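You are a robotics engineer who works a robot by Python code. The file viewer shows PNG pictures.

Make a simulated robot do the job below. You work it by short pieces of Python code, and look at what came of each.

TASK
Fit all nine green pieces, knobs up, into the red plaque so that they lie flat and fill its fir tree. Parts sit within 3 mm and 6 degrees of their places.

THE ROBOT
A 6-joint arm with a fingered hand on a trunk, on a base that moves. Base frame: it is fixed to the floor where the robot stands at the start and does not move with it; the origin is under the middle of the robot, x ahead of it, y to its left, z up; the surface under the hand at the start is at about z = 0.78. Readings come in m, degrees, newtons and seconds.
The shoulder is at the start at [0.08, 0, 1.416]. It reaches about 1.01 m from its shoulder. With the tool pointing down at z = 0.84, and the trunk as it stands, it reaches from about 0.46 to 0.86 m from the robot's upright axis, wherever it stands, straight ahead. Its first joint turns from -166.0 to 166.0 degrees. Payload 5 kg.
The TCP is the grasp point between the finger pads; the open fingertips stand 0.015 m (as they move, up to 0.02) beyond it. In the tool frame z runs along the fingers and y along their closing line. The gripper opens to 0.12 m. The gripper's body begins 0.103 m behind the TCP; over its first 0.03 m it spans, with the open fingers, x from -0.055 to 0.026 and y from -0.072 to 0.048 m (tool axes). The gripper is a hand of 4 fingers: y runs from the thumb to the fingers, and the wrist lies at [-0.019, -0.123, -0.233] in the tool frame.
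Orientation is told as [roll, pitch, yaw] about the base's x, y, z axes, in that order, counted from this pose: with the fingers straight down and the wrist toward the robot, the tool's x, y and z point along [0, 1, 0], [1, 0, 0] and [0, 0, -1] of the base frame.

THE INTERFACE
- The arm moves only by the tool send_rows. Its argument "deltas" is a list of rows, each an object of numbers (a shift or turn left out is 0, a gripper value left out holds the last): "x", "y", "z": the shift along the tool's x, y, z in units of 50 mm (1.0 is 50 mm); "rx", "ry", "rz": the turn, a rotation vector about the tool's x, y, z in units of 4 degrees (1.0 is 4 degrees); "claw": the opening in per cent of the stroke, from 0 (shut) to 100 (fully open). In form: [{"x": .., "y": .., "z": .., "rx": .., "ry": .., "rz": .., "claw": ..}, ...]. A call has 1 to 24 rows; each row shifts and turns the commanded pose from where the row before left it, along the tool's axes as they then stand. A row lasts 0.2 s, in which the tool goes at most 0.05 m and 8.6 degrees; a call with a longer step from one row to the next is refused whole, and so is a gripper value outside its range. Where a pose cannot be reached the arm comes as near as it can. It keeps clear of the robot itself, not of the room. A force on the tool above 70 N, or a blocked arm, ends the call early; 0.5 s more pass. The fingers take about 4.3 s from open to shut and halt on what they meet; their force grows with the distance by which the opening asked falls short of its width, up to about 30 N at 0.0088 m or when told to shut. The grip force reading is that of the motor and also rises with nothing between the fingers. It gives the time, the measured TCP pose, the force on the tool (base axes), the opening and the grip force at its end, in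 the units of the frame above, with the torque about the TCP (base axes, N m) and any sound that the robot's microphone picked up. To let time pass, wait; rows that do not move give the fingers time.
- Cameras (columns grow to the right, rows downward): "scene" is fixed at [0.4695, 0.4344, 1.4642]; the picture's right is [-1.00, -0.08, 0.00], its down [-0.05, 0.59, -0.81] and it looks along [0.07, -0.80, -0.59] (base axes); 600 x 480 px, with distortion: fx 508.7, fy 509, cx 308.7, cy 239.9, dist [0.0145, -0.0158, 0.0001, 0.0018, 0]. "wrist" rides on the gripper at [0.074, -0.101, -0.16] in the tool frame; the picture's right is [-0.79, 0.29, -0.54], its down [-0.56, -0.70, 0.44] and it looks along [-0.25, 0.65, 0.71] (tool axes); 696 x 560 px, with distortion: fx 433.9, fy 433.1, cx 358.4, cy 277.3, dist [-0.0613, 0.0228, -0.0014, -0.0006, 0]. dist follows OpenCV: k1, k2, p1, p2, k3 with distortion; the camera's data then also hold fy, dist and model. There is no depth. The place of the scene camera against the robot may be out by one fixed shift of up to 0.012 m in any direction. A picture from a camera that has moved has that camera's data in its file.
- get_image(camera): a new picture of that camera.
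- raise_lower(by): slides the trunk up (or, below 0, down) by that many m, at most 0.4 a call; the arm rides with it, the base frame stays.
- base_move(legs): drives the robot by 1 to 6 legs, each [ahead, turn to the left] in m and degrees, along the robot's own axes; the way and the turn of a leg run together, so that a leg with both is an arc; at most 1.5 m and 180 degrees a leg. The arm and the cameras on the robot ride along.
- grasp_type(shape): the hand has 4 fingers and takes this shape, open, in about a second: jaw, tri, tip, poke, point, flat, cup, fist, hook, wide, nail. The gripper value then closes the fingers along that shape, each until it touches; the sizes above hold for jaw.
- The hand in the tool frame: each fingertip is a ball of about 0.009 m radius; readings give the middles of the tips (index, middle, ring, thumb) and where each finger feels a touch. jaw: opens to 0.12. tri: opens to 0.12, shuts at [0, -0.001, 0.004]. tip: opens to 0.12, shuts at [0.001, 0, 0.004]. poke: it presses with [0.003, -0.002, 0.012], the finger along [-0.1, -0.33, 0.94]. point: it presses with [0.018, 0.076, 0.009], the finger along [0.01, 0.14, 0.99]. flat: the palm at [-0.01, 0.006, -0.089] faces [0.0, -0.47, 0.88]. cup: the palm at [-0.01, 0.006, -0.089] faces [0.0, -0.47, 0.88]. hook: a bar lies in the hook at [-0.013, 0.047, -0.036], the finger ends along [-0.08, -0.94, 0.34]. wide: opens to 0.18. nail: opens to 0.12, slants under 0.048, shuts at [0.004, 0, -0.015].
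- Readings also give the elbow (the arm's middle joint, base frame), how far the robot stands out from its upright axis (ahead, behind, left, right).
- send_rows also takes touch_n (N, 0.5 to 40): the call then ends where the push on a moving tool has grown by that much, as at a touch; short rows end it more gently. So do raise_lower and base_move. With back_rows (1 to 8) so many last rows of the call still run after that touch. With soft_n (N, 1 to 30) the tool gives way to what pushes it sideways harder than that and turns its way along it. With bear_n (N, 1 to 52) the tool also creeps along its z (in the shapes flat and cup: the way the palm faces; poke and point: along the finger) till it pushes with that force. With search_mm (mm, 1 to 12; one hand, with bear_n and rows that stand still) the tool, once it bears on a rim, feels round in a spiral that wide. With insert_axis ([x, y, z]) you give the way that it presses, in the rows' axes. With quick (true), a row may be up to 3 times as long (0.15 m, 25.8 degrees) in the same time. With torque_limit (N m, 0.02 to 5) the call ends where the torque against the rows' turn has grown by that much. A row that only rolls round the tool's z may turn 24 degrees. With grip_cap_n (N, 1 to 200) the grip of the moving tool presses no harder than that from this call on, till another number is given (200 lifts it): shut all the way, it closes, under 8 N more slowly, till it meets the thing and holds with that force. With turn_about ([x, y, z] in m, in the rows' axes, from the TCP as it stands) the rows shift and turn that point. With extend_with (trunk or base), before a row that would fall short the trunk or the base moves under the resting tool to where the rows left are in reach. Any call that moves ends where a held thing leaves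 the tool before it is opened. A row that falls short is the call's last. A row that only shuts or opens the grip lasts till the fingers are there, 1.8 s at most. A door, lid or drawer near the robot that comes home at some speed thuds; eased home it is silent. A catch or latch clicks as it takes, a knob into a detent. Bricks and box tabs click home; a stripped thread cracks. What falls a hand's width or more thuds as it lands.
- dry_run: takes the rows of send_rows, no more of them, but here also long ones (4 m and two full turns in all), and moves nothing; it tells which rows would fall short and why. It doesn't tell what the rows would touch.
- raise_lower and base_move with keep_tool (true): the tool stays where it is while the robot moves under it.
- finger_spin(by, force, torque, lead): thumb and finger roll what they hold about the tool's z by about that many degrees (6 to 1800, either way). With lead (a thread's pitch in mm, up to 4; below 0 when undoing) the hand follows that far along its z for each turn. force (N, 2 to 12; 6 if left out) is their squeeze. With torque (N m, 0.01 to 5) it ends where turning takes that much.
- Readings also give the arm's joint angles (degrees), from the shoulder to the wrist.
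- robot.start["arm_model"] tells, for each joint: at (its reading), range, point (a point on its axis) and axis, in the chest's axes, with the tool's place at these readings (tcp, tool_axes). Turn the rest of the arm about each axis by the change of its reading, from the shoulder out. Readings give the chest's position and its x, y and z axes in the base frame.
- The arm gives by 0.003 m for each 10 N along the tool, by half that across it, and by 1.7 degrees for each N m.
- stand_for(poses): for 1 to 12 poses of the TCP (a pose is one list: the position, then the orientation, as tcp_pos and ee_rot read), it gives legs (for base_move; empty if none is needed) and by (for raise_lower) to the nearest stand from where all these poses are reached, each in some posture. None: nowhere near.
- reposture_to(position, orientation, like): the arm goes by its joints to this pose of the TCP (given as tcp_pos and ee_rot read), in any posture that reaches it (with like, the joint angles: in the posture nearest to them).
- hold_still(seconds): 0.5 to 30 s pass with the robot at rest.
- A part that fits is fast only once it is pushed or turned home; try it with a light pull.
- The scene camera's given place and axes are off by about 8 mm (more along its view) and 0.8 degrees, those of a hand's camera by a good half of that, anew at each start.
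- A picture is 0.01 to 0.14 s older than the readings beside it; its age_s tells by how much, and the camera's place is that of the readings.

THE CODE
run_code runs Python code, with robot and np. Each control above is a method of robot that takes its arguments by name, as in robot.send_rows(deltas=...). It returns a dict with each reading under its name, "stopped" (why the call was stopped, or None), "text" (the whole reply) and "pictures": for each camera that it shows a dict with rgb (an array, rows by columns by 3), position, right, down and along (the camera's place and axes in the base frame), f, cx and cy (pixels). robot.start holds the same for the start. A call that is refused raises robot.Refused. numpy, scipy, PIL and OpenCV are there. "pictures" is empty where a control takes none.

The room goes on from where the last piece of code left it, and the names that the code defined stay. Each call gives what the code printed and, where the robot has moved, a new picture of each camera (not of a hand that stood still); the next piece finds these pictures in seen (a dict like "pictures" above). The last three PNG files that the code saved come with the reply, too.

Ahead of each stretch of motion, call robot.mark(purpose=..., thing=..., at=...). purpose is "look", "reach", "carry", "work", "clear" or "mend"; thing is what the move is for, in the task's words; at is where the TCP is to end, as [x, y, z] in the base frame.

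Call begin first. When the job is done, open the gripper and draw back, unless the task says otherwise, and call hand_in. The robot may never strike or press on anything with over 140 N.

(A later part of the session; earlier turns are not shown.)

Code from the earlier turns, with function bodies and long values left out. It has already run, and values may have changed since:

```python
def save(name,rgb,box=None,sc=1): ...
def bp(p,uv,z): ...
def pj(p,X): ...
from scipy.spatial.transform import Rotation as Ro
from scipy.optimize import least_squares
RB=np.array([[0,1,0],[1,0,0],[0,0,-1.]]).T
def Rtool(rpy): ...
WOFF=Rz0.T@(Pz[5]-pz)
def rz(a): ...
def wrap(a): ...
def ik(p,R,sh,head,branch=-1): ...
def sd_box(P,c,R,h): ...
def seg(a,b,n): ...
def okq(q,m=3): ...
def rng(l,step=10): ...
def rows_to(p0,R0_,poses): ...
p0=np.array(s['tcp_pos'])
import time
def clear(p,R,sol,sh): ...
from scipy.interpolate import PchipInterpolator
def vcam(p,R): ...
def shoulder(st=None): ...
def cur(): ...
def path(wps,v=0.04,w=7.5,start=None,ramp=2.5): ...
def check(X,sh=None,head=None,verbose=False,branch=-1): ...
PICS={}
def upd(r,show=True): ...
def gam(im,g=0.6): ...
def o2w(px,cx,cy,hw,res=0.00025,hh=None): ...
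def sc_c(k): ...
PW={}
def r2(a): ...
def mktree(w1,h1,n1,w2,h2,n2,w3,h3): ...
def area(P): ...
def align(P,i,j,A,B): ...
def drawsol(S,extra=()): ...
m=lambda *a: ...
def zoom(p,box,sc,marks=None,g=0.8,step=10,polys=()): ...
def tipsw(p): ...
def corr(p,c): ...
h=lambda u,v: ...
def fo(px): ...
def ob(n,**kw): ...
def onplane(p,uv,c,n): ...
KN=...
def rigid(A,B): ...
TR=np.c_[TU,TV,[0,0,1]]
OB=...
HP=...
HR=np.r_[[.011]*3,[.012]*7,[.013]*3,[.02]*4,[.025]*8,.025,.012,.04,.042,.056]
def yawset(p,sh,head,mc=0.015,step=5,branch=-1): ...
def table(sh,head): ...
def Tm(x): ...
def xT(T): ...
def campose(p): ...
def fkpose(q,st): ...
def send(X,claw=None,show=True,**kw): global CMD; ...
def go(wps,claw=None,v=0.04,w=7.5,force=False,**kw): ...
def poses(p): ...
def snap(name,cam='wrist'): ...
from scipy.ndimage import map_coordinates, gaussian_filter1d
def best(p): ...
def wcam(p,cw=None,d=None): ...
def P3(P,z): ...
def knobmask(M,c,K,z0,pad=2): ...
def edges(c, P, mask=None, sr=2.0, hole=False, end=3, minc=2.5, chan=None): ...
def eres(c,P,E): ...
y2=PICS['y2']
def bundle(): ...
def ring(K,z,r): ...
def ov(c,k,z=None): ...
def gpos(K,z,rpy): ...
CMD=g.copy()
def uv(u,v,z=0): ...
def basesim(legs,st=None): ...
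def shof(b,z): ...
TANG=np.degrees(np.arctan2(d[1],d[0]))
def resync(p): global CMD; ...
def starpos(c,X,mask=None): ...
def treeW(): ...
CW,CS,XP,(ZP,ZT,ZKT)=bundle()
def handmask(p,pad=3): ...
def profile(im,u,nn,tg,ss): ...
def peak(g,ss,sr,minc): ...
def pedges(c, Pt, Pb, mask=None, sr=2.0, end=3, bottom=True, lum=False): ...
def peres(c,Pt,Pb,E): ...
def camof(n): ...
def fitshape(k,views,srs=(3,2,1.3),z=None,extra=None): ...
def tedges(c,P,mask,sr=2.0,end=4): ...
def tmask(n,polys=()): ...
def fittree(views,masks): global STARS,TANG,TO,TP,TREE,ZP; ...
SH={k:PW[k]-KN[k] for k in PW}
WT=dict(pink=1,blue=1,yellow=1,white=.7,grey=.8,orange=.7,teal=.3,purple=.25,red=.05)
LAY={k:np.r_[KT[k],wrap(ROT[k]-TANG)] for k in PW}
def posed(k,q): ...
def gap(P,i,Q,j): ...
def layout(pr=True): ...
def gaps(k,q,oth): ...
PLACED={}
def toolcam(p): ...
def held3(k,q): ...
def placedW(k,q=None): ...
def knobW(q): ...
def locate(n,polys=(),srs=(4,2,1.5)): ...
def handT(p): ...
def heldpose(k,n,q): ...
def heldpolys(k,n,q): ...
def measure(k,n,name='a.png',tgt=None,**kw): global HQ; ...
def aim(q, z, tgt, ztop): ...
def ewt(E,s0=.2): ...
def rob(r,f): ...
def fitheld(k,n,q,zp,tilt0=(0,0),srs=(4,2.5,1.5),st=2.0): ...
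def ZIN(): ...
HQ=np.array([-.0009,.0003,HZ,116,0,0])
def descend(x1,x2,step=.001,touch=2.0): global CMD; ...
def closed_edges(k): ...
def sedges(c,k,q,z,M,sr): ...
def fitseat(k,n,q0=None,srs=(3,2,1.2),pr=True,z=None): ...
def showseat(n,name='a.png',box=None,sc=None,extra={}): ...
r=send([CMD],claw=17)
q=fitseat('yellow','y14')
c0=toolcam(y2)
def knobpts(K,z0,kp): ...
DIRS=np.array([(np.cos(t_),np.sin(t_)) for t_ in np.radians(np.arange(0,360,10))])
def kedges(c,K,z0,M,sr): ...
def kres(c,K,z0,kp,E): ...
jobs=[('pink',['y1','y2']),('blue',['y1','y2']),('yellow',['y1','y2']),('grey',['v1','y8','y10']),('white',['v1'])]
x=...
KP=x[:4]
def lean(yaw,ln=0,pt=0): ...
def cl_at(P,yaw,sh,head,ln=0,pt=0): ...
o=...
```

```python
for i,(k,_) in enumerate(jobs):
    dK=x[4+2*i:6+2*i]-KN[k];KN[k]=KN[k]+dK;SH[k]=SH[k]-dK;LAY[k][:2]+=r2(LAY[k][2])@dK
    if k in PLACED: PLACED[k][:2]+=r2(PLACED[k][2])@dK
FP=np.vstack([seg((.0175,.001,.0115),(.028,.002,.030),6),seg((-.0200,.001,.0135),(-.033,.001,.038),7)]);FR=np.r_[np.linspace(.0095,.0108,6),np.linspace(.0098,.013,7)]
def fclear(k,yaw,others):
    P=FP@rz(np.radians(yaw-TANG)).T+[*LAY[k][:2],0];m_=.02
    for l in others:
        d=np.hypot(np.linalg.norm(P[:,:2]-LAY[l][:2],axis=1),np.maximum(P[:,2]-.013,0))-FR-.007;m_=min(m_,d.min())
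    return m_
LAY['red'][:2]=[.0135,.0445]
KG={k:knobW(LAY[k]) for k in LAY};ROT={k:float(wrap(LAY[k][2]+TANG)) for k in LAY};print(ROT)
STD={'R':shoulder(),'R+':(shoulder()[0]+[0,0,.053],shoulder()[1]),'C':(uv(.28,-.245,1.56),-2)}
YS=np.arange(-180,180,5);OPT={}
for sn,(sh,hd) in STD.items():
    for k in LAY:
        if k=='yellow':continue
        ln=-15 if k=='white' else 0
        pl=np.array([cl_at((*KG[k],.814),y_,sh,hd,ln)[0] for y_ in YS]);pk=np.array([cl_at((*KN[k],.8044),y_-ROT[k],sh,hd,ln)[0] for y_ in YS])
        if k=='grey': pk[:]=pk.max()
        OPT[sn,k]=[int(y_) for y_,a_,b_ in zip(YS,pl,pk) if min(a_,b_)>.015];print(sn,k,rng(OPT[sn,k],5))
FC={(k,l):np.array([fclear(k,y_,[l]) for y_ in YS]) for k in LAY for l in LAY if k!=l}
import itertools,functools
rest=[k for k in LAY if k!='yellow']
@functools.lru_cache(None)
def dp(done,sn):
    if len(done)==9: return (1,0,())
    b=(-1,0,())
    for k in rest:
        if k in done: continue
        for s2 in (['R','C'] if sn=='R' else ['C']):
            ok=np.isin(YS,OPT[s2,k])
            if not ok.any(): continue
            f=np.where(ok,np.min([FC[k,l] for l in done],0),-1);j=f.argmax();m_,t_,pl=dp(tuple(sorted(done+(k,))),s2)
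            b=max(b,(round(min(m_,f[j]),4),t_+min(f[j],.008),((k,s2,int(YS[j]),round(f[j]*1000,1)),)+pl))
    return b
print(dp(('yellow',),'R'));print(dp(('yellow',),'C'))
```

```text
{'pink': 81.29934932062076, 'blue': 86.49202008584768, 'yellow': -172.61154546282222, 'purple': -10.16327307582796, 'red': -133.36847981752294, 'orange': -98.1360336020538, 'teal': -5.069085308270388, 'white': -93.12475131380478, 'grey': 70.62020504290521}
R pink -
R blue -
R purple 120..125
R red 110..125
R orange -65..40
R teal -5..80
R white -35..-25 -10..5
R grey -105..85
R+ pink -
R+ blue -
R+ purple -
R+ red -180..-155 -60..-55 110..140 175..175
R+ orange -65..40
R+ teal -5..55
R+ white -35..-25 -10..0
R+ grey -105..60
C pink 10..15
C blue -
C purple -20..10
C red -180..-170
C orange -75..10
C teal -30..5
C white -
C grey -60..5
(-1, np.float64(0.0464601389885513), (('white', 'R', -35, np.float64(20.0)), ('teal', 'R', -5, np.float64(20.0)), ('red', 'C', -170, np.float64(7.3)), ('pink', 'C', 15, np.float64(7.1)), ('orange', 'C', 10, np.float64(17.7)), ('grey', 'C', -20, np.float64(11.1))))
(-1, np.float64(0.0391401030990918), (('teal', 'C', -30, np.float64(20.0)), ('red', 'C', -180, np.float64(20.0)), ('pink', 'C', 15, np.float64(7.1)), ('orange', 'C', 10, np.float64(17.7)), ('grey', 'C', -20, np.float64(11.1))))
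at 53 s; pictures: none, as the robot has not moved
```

```python
t=time.time();out=[]
for u_ in (.24,.28,.32,.36):
  for v_ in (-.3,-.26,-.22):
    for h_ in (1.52,1.56):
      sh=uv(u_,v_,h_);o={}
      for k,ys in (('pink',range(-10,60,5)),('blue',list(range(-10,15,5))+list(range(30,75,5))),('purple',range(-45,20,5))):
        o[k]=max((round(min(cl_at((*KN[k],.8044),y_-ROT[k],sh,-5)[0],cl_at((*KG[k],.814),y_,sh,-5)[0]),3),y_) for y_ in ys)
      print(u_,v_,h_,o)
for k,ls in (('purple',['yellow','orange','white','pink']),('orange',['purple','blue','yellow']),('white',['purple','red','yellow']),('blue',['orange','yellow']),('pink',['grey','teal','purple']),('grey',['pink','teal']),('red',['white','yellow']),('teal',['pink','grey'])):
    for l in ls: print(k,l,rng([int(y_) for y_ in YS[FC[k,l]>.0015]],5))
print(time.time()-t)
```

```text
0.24 -0.3 1.52 {'pink': (0.008, 25), 'blue': (-1, 70), 'purple': (0.023, 0)}
0.24 -0.3 1.56 {'pink': (-1, 55), 'blue': (-1, 70), 'purple': (0.023, 0)}
0.24 -0.26 1.52 {'pink': (0.022, 10), 'blue': (-1, 70), 'purple': (0.023, 0)}
0.24 -0.26 1.56 {'pink': (-1, 55), 'blue': (-1, 70), 'purple': (0.023, 0)}
0.24 -0.22 1.52 {'pink': (0.028, 0), 'blue': (-1, 70), 'purple': (0.023, 0)}
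0.24 -0.22 1.56 {'pink': (-1, 55), 'blue': (-1, 70), 'purple': (0.023, 0)}
0.28 -0.3 1.52 {'pink': (0.016, 10), 'blue': (0.038, 45), 'purple': (0.023, 0)}
0.28 -0.3 1.56 {'pink': (0.008, 30), 'blue': (-1, 70), 'purple': (0.023, 0)}
0.28 -0.26 1.52 {'pink': (0.019, 0), 'blue': (0.018, 35), 'purple': (0.023, 0)}
0.28 -0.26 1.56 {'pink': (0.022, 15), 'blue': (-1, 70), 'purple': (0.023, 0)}
0.28 -0.22 1.52 {'pink': (0.013, -5), 'blue': (0.019, 5), 'purple': (0.023, 0)}
0.28 -0.22 1.56 {'pink': (0.03, 5), 'blue': (-1, 70), 'purple': (0.023, 0)}
0.32 -0.3 1.52 {'pink': (0.016, 0), 'blue': (0.03, 45), 'purple': (0.023, 0)}
0.32 -0.3 1.56 {'pink': (0.02, 15), 'blue': (0.038, 45), 'purple': (0.023, 0)}
0.32 -0.26 1.52 {'pink': (0.006, -10), 'blue': (0.031, 45), 'purple': (0.023, 0)}
0.32 -0.26 1.56 {'pink': (0.028, 0), 'blue': (-1, 70), 'purple': (0.023, 0)}
0.32 -0.22 1.52 {'pink': (-0.0, -10), 'blue': (0.039, -5), 'purple': (0.015, -25)}
0.32 -0.22 1.56 {'pink': (0.02, 0), 'blue': (-1, 70), 'purple': (0.015, -25)}
0.36 -0.3 1.52 {'pink': (0.006, -10), 'blue': (0.023, 40), 'purple': (0.02, -10)}
0.36 -0.3 1.56 {'pink': (0.026, 5), 'blue': (0.033, 45), 'purple': (0.02, -10)}
0.36 -0.26 1.52 {'pink': (-0.007, -10), 'blue': (0.037, -5), 'purple': (0.01, -35)}
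0.36 -0.26 1.56 {'pink': (0.017, -5), 'blue': (0.009, 30), 'purple': (0.01, -35)}
0.36 -0.22 1.52 {'pink': (-0.015, 10), 'blue': (0.035, -5), 'purple': (-1, 15)}
0.36 -0.22 1.56 {'pink': (0.009, -5), 'blue': (0.029, 0), 'purple': (-1, 15)}
purple yellow -160..-45 30..130
purple orange -180..-155 -70..30 120..175
purple white -180..-130 -45..45 125..175
purple pink -140..-10 25..170
orange purple -180..-150 -60..25 110..175
orange blue -135..-20 55..155
orange yellow -180..-70 -35..110 135..175
white purple -180..-135 -55..50 135..175
white red -180..-70 -5..105 170..175
white yellow -180..-155 -135..20 60..175
blue orange -125..-25 45..160
blue yellow -180..-115 -85..175
pink grey -180..-125 -55..60 135..175
pink teal -170..-45 0..135
pink purple -155..-10 40..170
grey pink -180..-120 -45..55 125..175
grey teal -180..-170 -125..10 45..175
red white -180..-75 -10..110 175..175
red yellow -180..175
teal pink -180..-45 10..135
teal grey -180..-170 -135..10 55..175
0.5524196624755859
at 53 s; pictures: none, as the robot has not moved
```

```python
def UV(u,v,z,yaw,ln=0,pt=0): return np.r_[uv(u,v,z),ln,pt,yaw]
def up(dz): return CMD+[0,0,dz,0,0,0]
def dry(X):
    X=X[::int(np.ceil(len(X)/23))].tolist()+[X[-1]]
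    print(robot.dry_run(deltas=rows_to(CMD[:3],Rtool(CMD[3:]),[(x[:3],Rtool(x[3:])) for x in np.array(X)]))['text'].split('\n')[0])
sh,hd=shoulder()
for y_ in range(120,146,4): print(y_,cl_at((*KN['purple'],.8044),y_,sh,hd+5),cl_at((*KG['purple'],.814),y_+ROT['purple'],sh,hd),ik(np.r_[KG['purple'],.824],Rtool([0,0,y_+ROT['purple']]),sh,hd)[0].round())
M1=UV(.36,-.33,.90,115)
X=path([up(.028),UV(.52,-.59,.885,78),UV(.39,-.48,.905,100),M1],start=CMD);check(X,verbose=True);dry(X)
X2=path([UV(.35,-.16,.89,130),[*KN['purple'],.84,0,0,133]],start=M1);check(X2);dry(np.vstack([X,X2]))
c_=vcam(M1[:3],Rtool(M1[3:]));print({k:pj(c_,[*KN[k],.79]).round() for k in ('teal','orange','purple')})
```

```text
120 (0.009198936356204397, 'dome') (0.040027780004865225, 'wall') [ -37.   32.    0.   42.   21. -106. -145.]
124 (0.012001320817986116, 'dome') (0.03345402918840972, 'wall') [ -37.   33.    0.   41.   19. -106. -149.]
128 (0.014954723493140944, 'dome') (0.027292532475493285, 'wall') [ -38.   34.    0.   39.   17. -106. -152.]
132 (0.018009825980244882, 'dome') (0.021573308058749623, 'wall') [ -39.   35.    0.   38.   15. -106. -155.]
136 (0.01761701930218445, 'prop') (0.016324219424643065, 'wall') [ -40.   36.    0.   37.   14. -107. -158.]
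140 (0.015538385097158498, 'prop') (0.011570839605362142, 'wall') [ -41.   36.    0.   36.   12. -107. -161.]
144 (0.013885137726094017, 'prop') (0.007336326589578439, 'wall') [ -42.   36.    0.   35.   10. -107. -165.]
0 [ 0.4857 -0.73    0.8258  0.      0.     71.4784] [ -28.   16.    0.   69.   34. -101. -114.] 0.057 glue
1 [ 0.4822 -0.7275  0.8518  0.      0.     71.7275] [ -28.   15.    0.   75.   34. -105. -111.] 0.069 glue
2 [ 0.4548 -0.7077  0.8702  0.      0.     73.8163] [ -28.   10.    0.   84.   34. -111. -110.] 0.073 glue
3 [ 0.4252 -0.6848  0.8806  0.      0.     76.3716] [ -28.    6.    0.   92.   35. -115. -111.] 0.044 glue
4 [ 0.3966 -0.6596  0.8883  0.      0.     79.6597] [ -28.    1.    0.   99.   34. -118. -112.] 0.022 glue
5 [ 0.3674 -0.6346  0.8945  0.      0.     83.9223] [ -29.   -3.    0.  105.   34. -121. -115.] 0.017 glue
6 [ 0.3392 -0.6085  0.8995  0.      0.     88.8149] [ -30.   -8.    0.  110.   33. -124. -118.] 0.035 glue
7 [ 0.3146 -0.5787  0.9032  0.      0.     94.2041] [ -33.  -12.    0.  114.   32. -125. -120.] 0.054 card
8 [ 0.3009 -0.5428  0.905   0.      0.     99.6979] [ -39.  -16.    0.  118.   32. -125. -119.] 0.065 card
9 [  0.2992  -0.5039   0.9049   0.       0.     104.3386] [ -48.  -18.    0.  119.   34. -122. -115.] 0.063 card
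10 [  0.2981  -0.4651   0.9043   0.       0.     108.3611] [ -58.  -19.    0.  120.   35. -118. -110.] 0.065 card
11 [  0.2974  -0.4263   0.9027   0.       0.     111.8898] [ -68.  -19.    0.  120.   36. -114. -105.] 0.069 card
12 [  0.2972  -0.3991   0.901    0.       0.     114.1076] [ -75.  -18.    0.  119.   37. -112. -101.] 0.072 card
13 [  0.2972  -0.3875   0.9      0.       0.     115.    ] [ -77.  -18.    0.  119.   37. -110.  -99.] 0.073 card
rows 14 clear (0.017, 'glue', 5) limits ok False qmin [ -77.  -19.    0.   69.   32. -125. -120.] qmax [ -28.   16.    0.  120.   37. -101.  -99.]
would fall short: row 5, 6, 7, 8 (row 5: joint 5 at its end (1 is at the shoulder); short by 0.028 m and 3.0 degrees; another posture of the arm reaches the last pose; with extend_with the robot looks for a place from which the rows are in reach)
rows 9 clear (0.017, 'dome', 7) limits ok True qmin [-116.  -17.    0.   83.   37. -110.  -98.] qmax [-80.   8.   0. 118.  38. -90. -86.]
would fall short: row 5, 6, 7, 8 (row 5: joint 5 at its end (1 is at the shoulder); short by 0.028 m and 3.0 degrees; another posture of the arm reaches the last pose; with extend_with the robot looks for a place from which the rows are in reach)
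{'teal': array([[121., 460.]]), 'orange': array([[309., 380.]]), 'purple': array([[465., 295.]])}
at 53 s; pictures: scene, wrist
```

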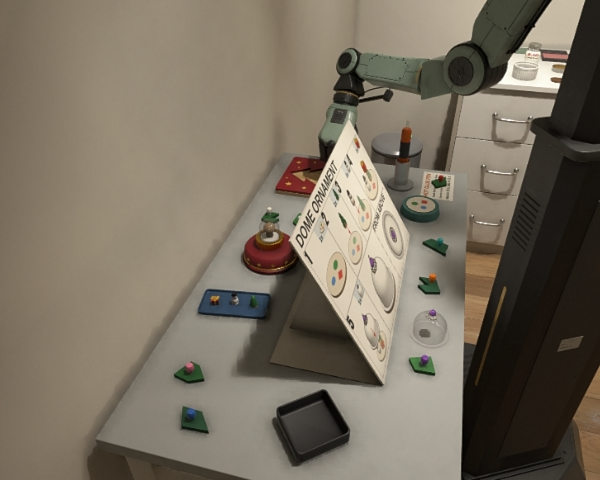

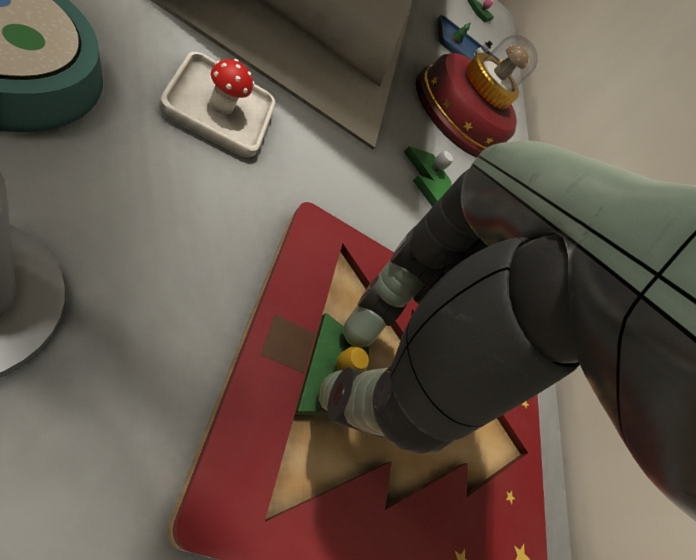

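```python
def column(P,sh,hd):
    R=rz(np.radians(hd));return sd_box(P,np.array([sh[0],sh[1],.8])+R@[-.28,0,0],R,np.array([.09,.12,.8]))
def pen(x,sh,hd,mc,held):
    R=Rtool(x[3:]);p_=x[:3];W=p_+R@WOFF;D=np.linalg.norm(W-sh);ex=max(0,D-.735)
    so=ik(p_-(W-sh)/D*ex,R,sh,hd);q,E,W,Rf=so;F=E+Rf@np.array([-.0387,0,-.09])
    P=np.vstack([p_+HP@R.T,seg(W,F,6),[E],seg(E,sh,5)[1:],[p_]]);r=np.r_[HR,[.056]*6,.075,[.07]*4,.035 if held else .02]
    d=np.min([f(P) for f in OB.values()]+[column(P,sh,hd)+.02],0)-r
    return np.r_[np.linalg.norm(np.maximum(mc-d,0))/.004,ex/.002,max(0,.85-x[2])/.003,max(0,abs(q[5])-109)/1.,max(0,q[3]-140),max(0,abs(q[6])-165),max(0,abs(q[4])-155),max(0,abs(q[0])-125),x[3]/25,x[4]/25],q
def optpath(a_,b_,via=(),n=14,mc=.045,held=False,sh=None,hd=None):
    if sh is None: sh,hd=shoulder()
    W=np.array([a_,*via,b_],float);sc=np.array([.04]*3+[9]*3);t=np.r_[0,np.cumsum(np.linalg.norm(np.diff(W,axis=0)/sc,axis=1))]
    X0=PchipInterpolator(t,W)(np.linspace(0,t[-1],n+2));memo={}
    def pm(x):
        k_=x.tobytes()
        if k_ not in memo: memo[k_]=pen(x,sh,hd,mc,held)
        return memo[k_]
    def res(y):
        X=np.vstack([W[0],y.reshape(-1,6)*sc,W[-1]]);o=[pm(x) for x in X];Q=np.array([q for _,q in o])
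        return np.concatenate([r for r,_ in o[1:-1]]+[np.diff(X/sc,axis=0).ravel()*1.5,np.diff(X/sc,2,axis=0).ravel()*4,np.diff(Q,axis=0).ravel()/12])
    y=least_squares(res,(X0[1:-1]/sc).ravel(),max_nfev=60).x
    return [*(y.reshape(-1,6)*sc),W[-1]]
def plan(b_,via=(),lift=.03,tail=(),**kw):
    a_=up(lift) if lift else CMD
    X=path(([a_] if lift else [])+optpath(a_,np.array(b_,float),via,**kw)+list(tail),start=CMD);ok=check(X);dry(X)
    print(np.c_[X[:,:3]@TR,X[:,3:]][::2].round(3));return X if ok else None
t=time.time()
X=plan([*KN['purple'],.845,0,0,133],[UV(.52,-.59,.885,78),UV(.39,-.48,.905,100),M1]);print(time.time()-t)
for i,x in enumerate(X):
    c_=vcam(x[:3],Rtool(x[3:]));print(i,{k:pj(c_,[*KN[k],.79])[0].round().tolist() for k in ('teal','orange','purple')})
```

```text
rows 21 clear (0.023, 'dome', 19) limits ok True qmin [-116.  -23.    0.   69.   31. -110. -123.] qmax [-28.  16.   0. 125.  39. -91. -83.]
would fall short: row 7, 8, 9, 10 (row 7: the arm would meet the robot's body; short by 0.007 m and 1.0 degrees; another posture of the arm reaches the last pose; with extend_with the robot looks for a place from which the rows are in reach)
[[  0.605  -0.635   0.826   0.      0.     71.478]
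 [  0.575  -0.607   0.865  -4.174   2.676  74.334]
 [  0.519  -0.565   0.897 -10.721   6.906  79.   ]
 [  0.45   -0.534   0.909 -14.24    8.993  84.146]
 [  0.409  -0.469   0.904 -10.161   8.268  93.231]
 [  0.386  -0.395   0.904  -5.791   4.83  103.213]
 [  0.373  -0.32    0.911  -2.989   1.73  112.275]
 [  0.364  -0.243   0.919  -1.391  -0.123 119.969]
 [  0.359  -0.166   0.915  -0.536  -0.677 126.428]
 [  0.353  -0.101   0.876  -0.113  -0.299 131.329]
 [  0.351  -0.078   0.845  -0.     -0.    133.   ]]
3.2945475578308105
0 {'teal': [50.0, -85.0], 'orange': [155.0, -114.0], 'purple': [240.0, -153.0]}
1 {'teal': [55.0, -46.0], 'orange': [155.0, -83.0], 'purple': [239.0, -130.0]}
2 {'teal': [95.0, -21.0], 'orange': [195.0, -65.0], 'purple': [281.0, -119.0]}
3 {'teal': [130.0, 14.0], 'orange': [229.0, -37.0], 'purple': [317.0, -99.0]}
4 {'teal': [164.0, 54.0], 'orange': [262.0, -2.0], 'purple': [351.0, -70.0]}
5 {'teal': [202.0, 98.0], 'orange': [296.0, 38.0], 'purple': [383.0, -34.0]}
6 {'teal': [235.0, 147.0], 'orange': [326.0, 84.0], 'purple': [412.0, 9.0]}
7 {'teal': [247.0, 200.0], 'orange': [343.0, 134.0], 'purple': [432.0, 57.0]}
8 {'teal': [244.0, 255.0], 'orange': [349.0, 186.0], 'purple': [444.0, 107.0]}
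9 {'teal': [227.0, 307.0], 'orange': [345.0, 235.0], 'purple': [450.0, 155.0]}
10 {'teal': [195.0, 357.0], 'orange': [332.0, 281.0], 'purple': [450.0, 199.0]}
11 {'teal': [148.0, 404.0], 'orange': [310.0, 324.0], 'purple': [446.0, 240.0]}
12 {'teal': [83.0, 447.0], 'orange': [277.0, 364.0], 'purple': [436.0, 277.0]}
13 {'teal': [-2.0, 487.0], 'orange': [233.0, 399.0], 'purple': [422.0, 309.0]}
14 {'teal': [-116.0, 525.0], 'orange': [179.0, 430.0], 'purple': [403.0, 338.0]}
15 {'teal': [-291.0, 571.0], 'orange': [112.0, 455.0], 'purple': [379.0, 363.0]}
16 {'teal': [-672.0, 667.0], 'orange': [30.0, 475.0], 'purple': [354.0, 382.0]}
17 {'teal': [-2073.0, 1017.0], 'orange': [-71.0, 489.0], 'purple': [331.0, 394.0]}
18 {'teal': [-11978.0, 3144.0], 'orange': [-209.0, 501.0], 'purple': [314.0, 399.0]}
19 {'teal': [-74411.0, 14042.0], 'orange': [-361.0, 515.0], 'purple': [307.0, 397.0]}
20 {'teal': [-210371.0, 34856.0], 'orange': [-458.0, 525.0], 'purple': [306.0, 396.0]}
at 53 s; pictures: scene, wrist
```

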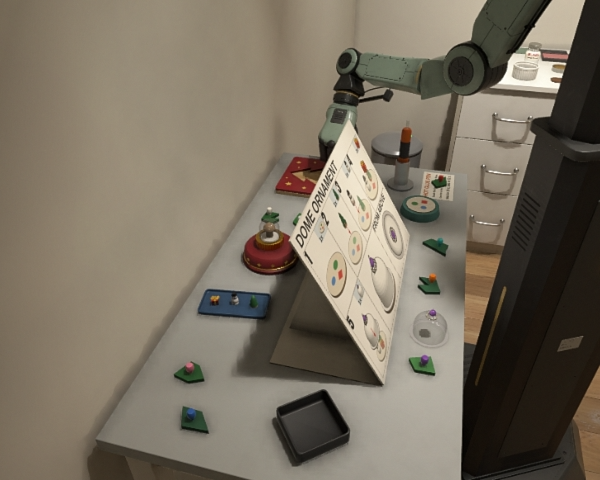

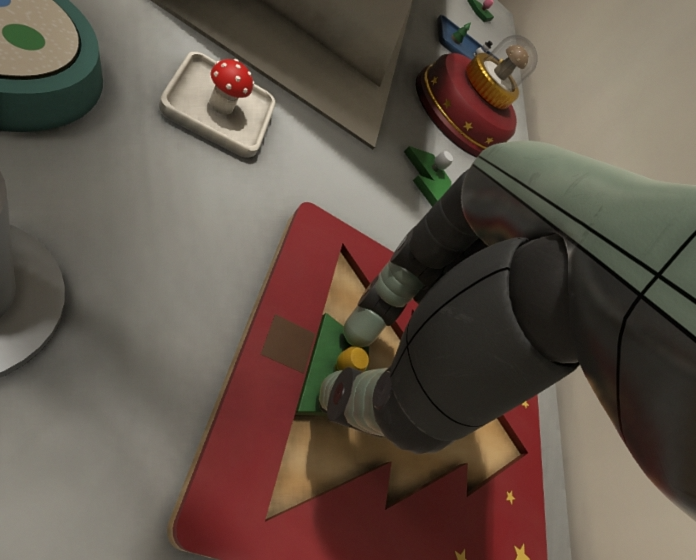

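```python
def selfd(x,sh,hd):
    R=Rtool(x[3:]);q,E,W,Rf=ik(x[:3],R,sh,hd);F=E+Rf@np.array([-.0387,0,-.09]);cam=x[:3]+R@[.078,-.111,-.171]
    return q.round(),round(column(E[None],sh,hd)[0],3),round(np.linalg.norm(seg(W,F,30)-cam,axis=1).min(),3)
print(selfd(np.r_[p0,0,0,0],np.array([.0808,-.001,1.416]),0))
for i,x in enumerate(X): print(i+1,selfd(x,sh,hd))
```

```text
(array([  73.,   20.,    0.,  113.,   39., -115.,  -50.]), np.float64(0.247), np.float64(0.043))
1 (array([ -28.,   16.,    0.,   69.,   34., -101., -114.]), np.float64(0.324), np.float64(0.077))
2 (array([ -28.,   15.,    0.,   76.,   34., -105., -111.]), np.float64(0.313), np.float64(0.07))
3 (array([ -30.,    7.,    0.,   89.,   34., -107., -112.]), np.float64(0.267), np.float64(0.069))
4 (array([ -31.,    1.,    0.,  100.,   33., -108., -113.]), np.float64(0.227), np.float64(0.069))
5 (array([ -31.,   -6.,    0.,  110.,   33., -109., -114.]), np.float64(0.188), np.float64(0.072))
6 (array([ -30.,  -12.,    0.,  117.,   32., -109., -118.]), np.float64(0.15), np.float64(0.077))
7 (array([ -30.,  -17.,    0.,  122.,   32., -110., -123.]), np.float64(0.117), np.float64(0.082))
8 (array([ -34.,  -21.,    0.,  125.,   31., -109., -122.]), np.float64(0.098), np.float64(0.082))
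9 (array([ -42.,  -23.,    0.,  125.,   31., -109., -119.]), np.float64(0.099), np.float64(0.077))
10 (array([ -51.,  -23.,    0.,  125.,   32., -109., -114.]), np.float64(0.111), np.float64(0.071))
11 (array([ -61.,  -23.,    0.,  124.,   33., -108., -108.]), np.float64(0.131), np.float64(0.063))
12 (array([ -70.,  -21.,    0.,  123.,   35., -108., -102.]), np.float64(0.153), np.float64(0.055))
13 (array([ -79.,  -18.,    0.,  122.,   36., -107.,  -96.]), np.float64(0.173), np.float64(0.047))
14 (array([ -87.,  -15.,    0.,  119.,   38., -107.,  -92.]), np.float64(0.187), np.float64(0.041))
15 (array([ -94.,  -11.,    0.,  117.,   39., -106.,  -88.]), np.float64(0.193), np.float64(0.037))
16 (array([-100.,   -7.,    0.,  113.,   39., -105.,  -85.]), np.float64(0.192), np.float64(0.035))
17 (array([-106.,   -3.,    0.,  108.,   39., -103.,  -83.]), np.float64(0.185), np.float64(0.037))
18 (array([-110.,    1.,    0.,  101.,   38., -100.,  -84.]), np.float64(0.174), np.float64(0.043))
19 (array([-113.,    5.,    0.,   93.,   38.,  -96.,  -86.]), np.float64(0.162), np.float64(0.051))
20 (array([-115.,    7.,    0.,   86.,   37.,  -92.,  -88.]), np.float64(0.153), np.float64(0.058))
21 (array([-116.,    8.,    0.,   84.,   37.,  -91.,  -89.]), np.float64(0.149), np.float64(0.061))
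at 53 s; pictures: none, as the robot has not moved
```

```python
def pen(x,sh,hd,mc,held):
    R=Rtool(x[3:]);p_=x[:3];W=p_+R@WOFF;D=np.linalg.norm(W-sh);ex=max(0,D-.735)
    so=ik(p_-(W-sh)/D*ex,R,sh,hd);q,E,W,Rf=so;F=E+Rf@np.array([-.0387,0,-.09])
    P=np.vstack([p_+HP@R.T,seg(W,F,6),[E],seg(E,sh,5)[1:],[p_]]);r=np.r_[HR,[.056]*6,.075,[.07]*4,.035 if held else .02]
    d=np.min([f(P) for f in OB.values()]+[column(P,sh,hd)],0)-r
    cam=p_+R@[.078,-.111,-.171];e=(F-W)/np.linalg.norm(F-W);dc=np.linalg.norm(cam-W-e*max(0,(cam-W)@e))
    return np.r_[np.linalg.norm(np.maximum(mc-d,0))/.004,ex/.002,max(0,.14-column(E[None],sh,hd)[0])/.002,max(0,.056-dc)/.002,max(0,.85-x[2])/.003,max(0,abs(q[5])-109)/1.,max(0,q[3]-140),max(0,abs(q[6])-165),max(0,abs(q[4])-155),max(0,abs(q[0])-125),x[3]/25,x[4]/25],q
X=plan([*KN['purple'],.845,0,0,133],[UV(.52,-.59,.885,78),UV(.39,-.48,.905,100),M1])
for i,x in enumerate(X):
    c_=vcam(x[:3],Rtool(x[3:]));R=Rtool(x[3:]);print(i,*selfd(x,sh,hd),np.round(clear(x[:3],R,ik(x[:3],R,sh,hd),sh)[0],3),{k:pj(c_,[*KN[k],.79])[0].round().tolist() for k in ('teal','orange','purple')})
```

```text
rows 21 clear (0.023, 'dome', 19) limits ok True qmin [-116.  -21.    0.   69.   20. -113. -121.] qmax [-28.  16.   0. 121.  40. -91. -87.]
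every row is in reach
[[  0.605  -0.635   0.826   0.      0.     71.478]
 [  0.573  -0.603   0.855  -2.387   2.544  74.121]
 [  0.509  -0.564   0.871  -5.155   9.506  81.469]
 [  0.437  -0.54    0.881  -3.826  14.241  91.228]
 [  0.404  -0.471   0.884   0.638  14.988  99.401]
 [  0.377  -0.398   0.882   0.245   9.634 106.138]
 [  0.359  -0.324   0.887  -3.327   2.272 113.739]
 [  0.35   -0.248   0.899  -7.204  -1.751 120.475]
 [  0.348  -0.171   0.905  -8.099  -2.505 125.972]
 [  0.35   -0.101   0.876  -3.249  -0.984 131.089]
 [  0.351  -0.078   0.845   0.      0.    133.   ]]
0 [ -28.   16.    0.   69.   34. -101. -114.] 0.324 0.077 0.057 {'teal': [50.0, -85.0], 'orange': [155.0, -114.0], 'purple': [240.0, -153.0]}
1 [ -28.   14.    0.   75.   34. -105. -111.] 0.312 0.071 0.066 {'teal': [57.0, -47.0], 'orange': [157.0, -84.0], 'purple': [241.0, -131.0]}
2 [ -30.    8.    0.   86.   33. -106. -111.] 0.269 0.069 0.051 {'teal': [96.0, -17.0], 'orange': [195.0, -63.0], 'purple': [281.0, -118.0]}
3 [ -32.    1.    0.   97.   31. -107. -112.] 0.229 0.069 0.051 {'teal': [143.0, 19.0], 'orange': [242.0, -35.0], 'purple': [329.0, -99.0]}
4 [ -34.   -5.    0.  105.   28. -109. -114.] 0.194 0.072 0.039 {'teal': [207.0, 59.0], 'orange': [304.0, -0.0], 'purple': [392.0, -71.0]}
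5 [ -36.  -10.    0.  112.   24. -110. -118.] 0.163 0.076 0.033 {'teal': [268.0, 104.0], 'orange': [362.0, 44.0], 'purple': [451.0, -31.0]}
6 [ -38.  -15.    0.  117.   22. -112. -121.] 0.138 0.079 0.027 {'teal': [310.0, 157.0], 'orange': [404.0, 95.0], 'purple': [495.0, 18.0]}
7 [ -46.  -17.    0.  119.   20. -113. -116.] 0.133 0.072 0.029 {'teal': [311.0, 209.0], 'orange': [414.0, 142.0], 'purple': [516.0, 60.0]}
8 [ -54.  -19.    0.  121.   21. -111. -111.] 0.133 0.065 0.041 {'teal': [299.0, 256.0], 'orange': [413.0, 185.0], 'purple': [525.0, 99.0]}
9 [ -61.  -21.    0.  121.   23. -110. -107.] 0.139 0.06 0.046 {'teal': [276.0, 306.0], 'orange': [402.0, 232.0], 'purple': [522.0, 143.0]}
10 [ -68.  -21.    0.  121.   27. -108. -104.] 0.148 0.057 0.054 {'teal': [239.0, 357.0], 'orange': [380.0, 280.0], 'purple': [509.0, 191.0]}
11 [ -74.  -21.    0.  120.   31. -106. -102.] 0.159 0.056 0.062 {'teal': [184.0, 408.0], 'orange': [349.0, 327.0], 'purple': [490.0, 239.0]}
12 [ -80.  -21.    0.  119.   35. -104. -100.] 0.171 0.056 0.068 {'teal': [107.0, 456.0], 'orange': [307.0, 369.0], 'purple': [465.0, 282.0]}
13 [ -86.  -19.    0.  118.   38. -101.  -98.] 0.184 0.056 0.075 {'teal': [1.0, 502.0], 'orange': [253.0, 407.0], 'purple': [437.0, 318.0]}
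14 [-93. -17.   0. 117.  40. -98. -95.] 0.194 0.056 0.067 {'teal': [-156.0, 551.0], 'orange': [186.0, 439.0], 'purple': [407.0, 346.0]}
15 [-99. -14.   0. 115.  40. -96. -92.] 0.199 0.056 0.059 {'teal': [-462.0, 642.0], 'orange': [107.0, 465.0], 'purple': [376.0, 369.0]}
16 [-105.   -9.    0.  111.   40.  -95.  -90.] 0.197 0.055 0.056 {'teal': [-1520.0, 959.0], 'orange': [10.0, 487.0], 'purple': [346.0, 386.0]}
17 [-110.   -4.    0.  105.   39.  -94.  -88.] 0.186 0.055 0.047 {'teal': [-6501.0, 2268.0], 'orange': [-104.0, 503.0], 'purple': [323.0, 398.0]}
18 [-113.    2.    0.   95.   38.  -93.  -87.] 0.168 0.056 0.029 {'teal': [-32797.0, 7679.0], 'orange': [-248.0, 514.0], 'purple': [308.0, 402.0]}
19 [-115.    6.    0.   87.   37.  -92.  -88.] 0.155 0.059 0.023 {'teal': [-117332.0, 21583.0], 'orange': [-383.0, 521.0], 'purple': [306.0, 399.0]}
20 [-116.    8.    0.   84.   37.  -91.  -89.] 0.149 0.061 0.024 {'teal': [-210371.0, 34856.0], 'orange': [-458.0, 525.0], 'purple': [306.0, 396.0]}
at 53 s; pictures: scene, wrist
```

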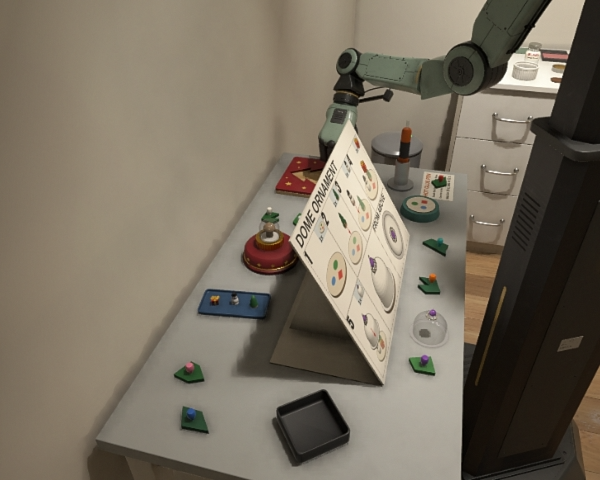

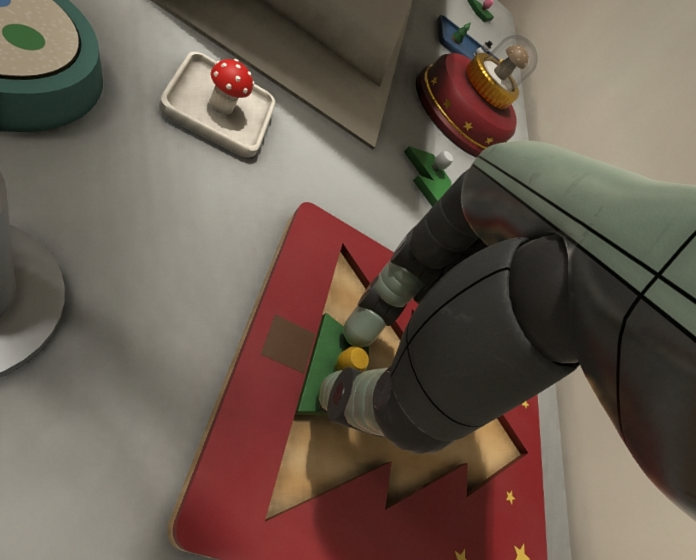

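```python
def plan(b_,via=(),lift=.036,tail=(),pr=False,**kw):
    a_=up(lift) if lift else CMD
    W=([a_] if lift else [])+optpath(a_,np.array(b_,float),via,**kw)+list(tail)
    X=np.vstack([up(.007),up(.019),path(W,start=up(.019))]) if lift else path(W,start=CMD)
    ok=check(X);Y=X[::int(np.ceil(len(X)/23))].tolist()+[X[-1]]
    tx=robot.dry_run(deltas=rows_to(CMD[:3],Rtool(CMD[3:]),[(x[:3],Rtool(x[3:])) for x in np.array(Y)]))['text'].split('\n')[0];print(tx)
    sh,hd=shoulder();print('clr',[int(1000*clear(x[:3],Rtool(x[3:]),ik(x[:3],Rtool(x[3:]),sh,hd),sh)[0]) for x in X],'cam',min(selfd(x,sh,hd)[2] for x in X))
    if pr: print(np.c_[X[:,:3]@TR,X[:,3:]][::2].round(3))
    if not ok or 'every row' not in tx: raise RuntimeError('path not clear')
    return X
c_=camof('y10');print('pen base edge',bp(c_,[(59,320),(40,368),(45,283)],.787),'expected centre .3326,-.7306 r .03')
def mark(purpose,k,at): robot.mark(purpose=purpose,thing='green piece with the %s knob'%k,at=[round(float(v),4) for v in at[:3]])
X=plan([*KN['purple'],.89,0,0,133],[UV(.52,-.59,.885,78),UV(.39,-.48,.905,100),M1])
mark('reach','purple',[*KN['purple'],.8044])
send(X,claw=20);p=snap('p1');poses(p)
c_=wcam(p);save('a.png',zoom(p,(190,320,380,500),6,None,.6,polys=[pj(c_,P3(PW['purple'],ZT)),pj(c_,ring(KN['purple'],ZT+.018,.0047))]))
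```

```text
pen base edge [[ 0.3639 -0.7252  0.787 ]
 [ 0.3638 -0.7474  0.787 ]
 [ 0.3534 -0.7095  0.787 ]] expected centre .3326,-.7306 r .03
rows 24 clear (0.034, 'card', 9) limits ok True qmin [-116.  -23.    0.   68.    8. -110. -128.] qmax [-28.  16.   0. 133.  37. -94. -84.]
every row is in reach
clr [54, 60, 66, 73, 76, 71, 56, 44, 41, 34, 40, 51, 53, 52, 58, 61, 64, 65, 62, 54, 52, 48, 49, 52] cam 0.048
t 58.2 | stopped None | tcp_pos [0.3325, -0.1355, 0.8892] | ee_rot [0.2, 0.0, 133.0] | contact_force [0.1, 0.6, 0.6] | width 0.0238 | gripper_force 0.0 {"joints allow a turn about the tool's z of": [60.0, -40.0]}
 cmd [  0.3322  -0.1377   0.89     0.       0.     133.    ] 
 tcp [  0.3325  -0.1355   0.8892   0.2      0.     133.    ] 
 cam [  0.3338  -0.1383   0.8884   0.1711   0.0555 132.9981] 
 fk  [  0.332   -0.1357   0.8902   0.2101   0.1066 133.1064]
at 58 s; pictures: scene, wrist, a.png
```

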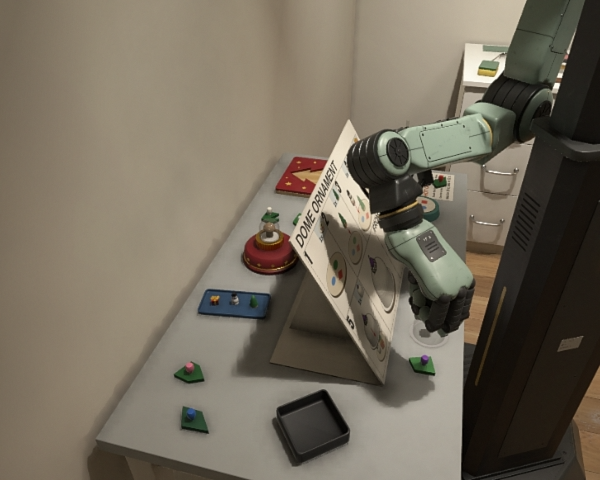

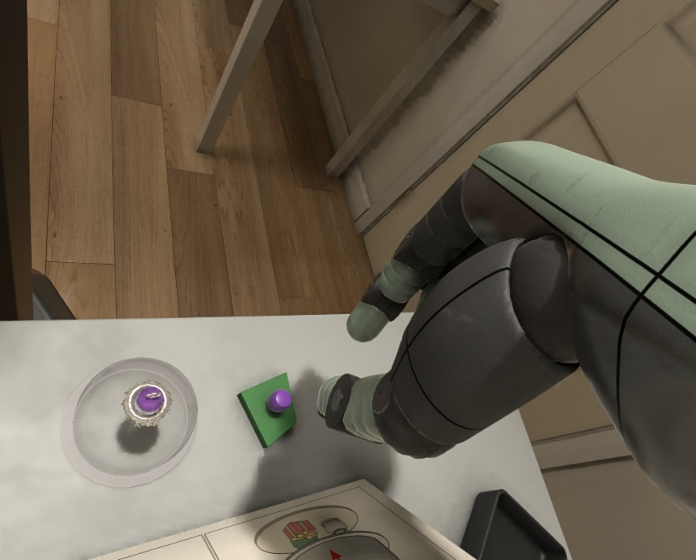

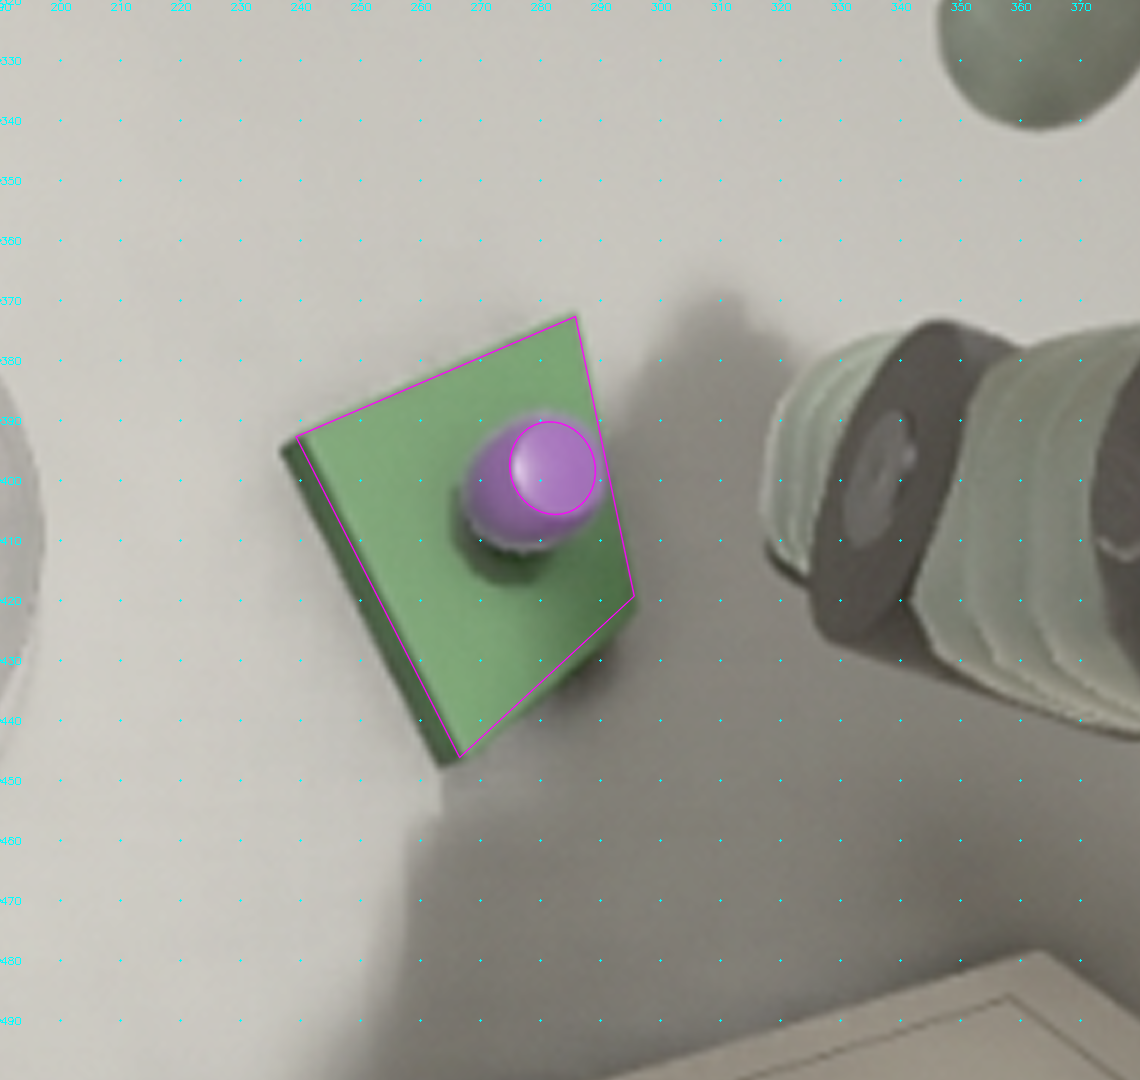

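```python
def fitknob(K,views,z0,cams=None,srs=(3,1.5)):
    K=np.array(K,float);C=cams or [camof(n) for n in views]
    for sr in srs:
        Es=[kedges(c,K,z0,handmask(PICS[n],1),sr) for c,n in zip(C,views)]
        o=least_squares(lambda x:np.concatenate([kres(c,x,z0,KP,E) for c,E in zip(C,Es)])/.4,K,x_scale=.001,loss='cauchy');K=o.x
    print('knob',K,'n',[len(E) for E in Es],'res',round(np.median(np.abs(o.fun))*.4,2));return K
def refine(k,views,wt=1,**kw):
    old=posed(k,LAY[k]);im,off=fitshape(k,views,**kw);KN[k]=fitknob(KN[k],views[-1:],kw.get('z') or ZT)-off[-1]
    PW[k]=PW[k]+off[-1];KN[k]=KN[k]+off[-1]
    SH[k]=PW[k]-KN[k];th,t_=rigid(SH[k],old);LAY[k]=np.r_[t_,th];WT[k]=wt;layout(False)
    for l in LAY: KG[l]=knobW(LAY[l])
    ROT[k]=float(wrap(LAY[k][2]+TANG));print(k,LAY[k],gaps(k,LAY[k],LAY));return im
GH=np.array([-.0011,.0010]);ZG=.8046
def gpos(k,z,yaw,ln=0):
    R=Rtool([ln,0,yaw])@RB.T;return np.r_[np.r_[KN[k],z-.005]-R@[*GH,-.005],ln,0,yaw]
def pregrip(k,n,z0=None):
    z0=ZT if z0 is None else z0
    p=snap(n);c=wcam(p);K=fitknob(KN[k],[n],z0);x=p['best'];R=Rtool(x[3:])@RB.T
    e=K-(x[:3]+R@[*GH,-.005])[:2];print('knob off the pinch point (fwd,left) mm',(e@r2(x[5])*1000).round(1),'tcp z',x[2].round(4),p['tips'][[0,3]].tolist())
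    save('a.png',zoom(p,(270,280,420,450),6,None,.55,0,polys=[pj(c,P3(PW[k]+K-KN[k],z0)),pj(c,ring(K,z0+.018,.0047))]));return e,x[2]
save('b.png',refine('purple',['p1']))
go([gpos('purple',ZG+.0007,133)],claw=18,v=.016)
e,z=pregrip('purple','p2')
```

```text
purple n [104] rms [0.07] off [[0.0, 0.0]] 
   len [25.2 37.5 35.  33.4] ang [116.3  81.1  87.3  75.3]
knob [ 0.3324 -0.1367] n [32] res 0.14
wall gap, piece gap [0.912  0.9552]
purple [0.0483 0.0002 0.6417] {'white': [1.0, 1.0], 'pink': [0.9, 1.0], 'orange': [1.0, 1.0], 'yellow': [0.9, 0.9]}
rows 8 clear (0.02, 'prop', 7) limits ok True qmin [-116.    8.    0.   75.   37.  -96.  -93.] qmax [-116.    9.    0.   91.   37.  -85.  -85.]
t 60.2 | stopped None | tcp_pos [0.3331, -0.1345, 0.8042] | ee_rot [0.1, -0.2, 132.9] | contact_force [-0.5, -0.1, 0.2] | width 0.0216 | gripper_force 0.1 {"joints allow a turn about the tool's z of": [60.0, -40.0]}
knob [ 0.3325 -0.1363] n [21] res 0.17
knob off the pinch point (fwd,left) mm [-0.2  0.3] tcp z 0.805 [[0.0014, 0.0196, 0.0054], [-0.0001, -0.0209, 0.0031]]
at 60 s; pictures: scene, wrist, b.png, a.png
```

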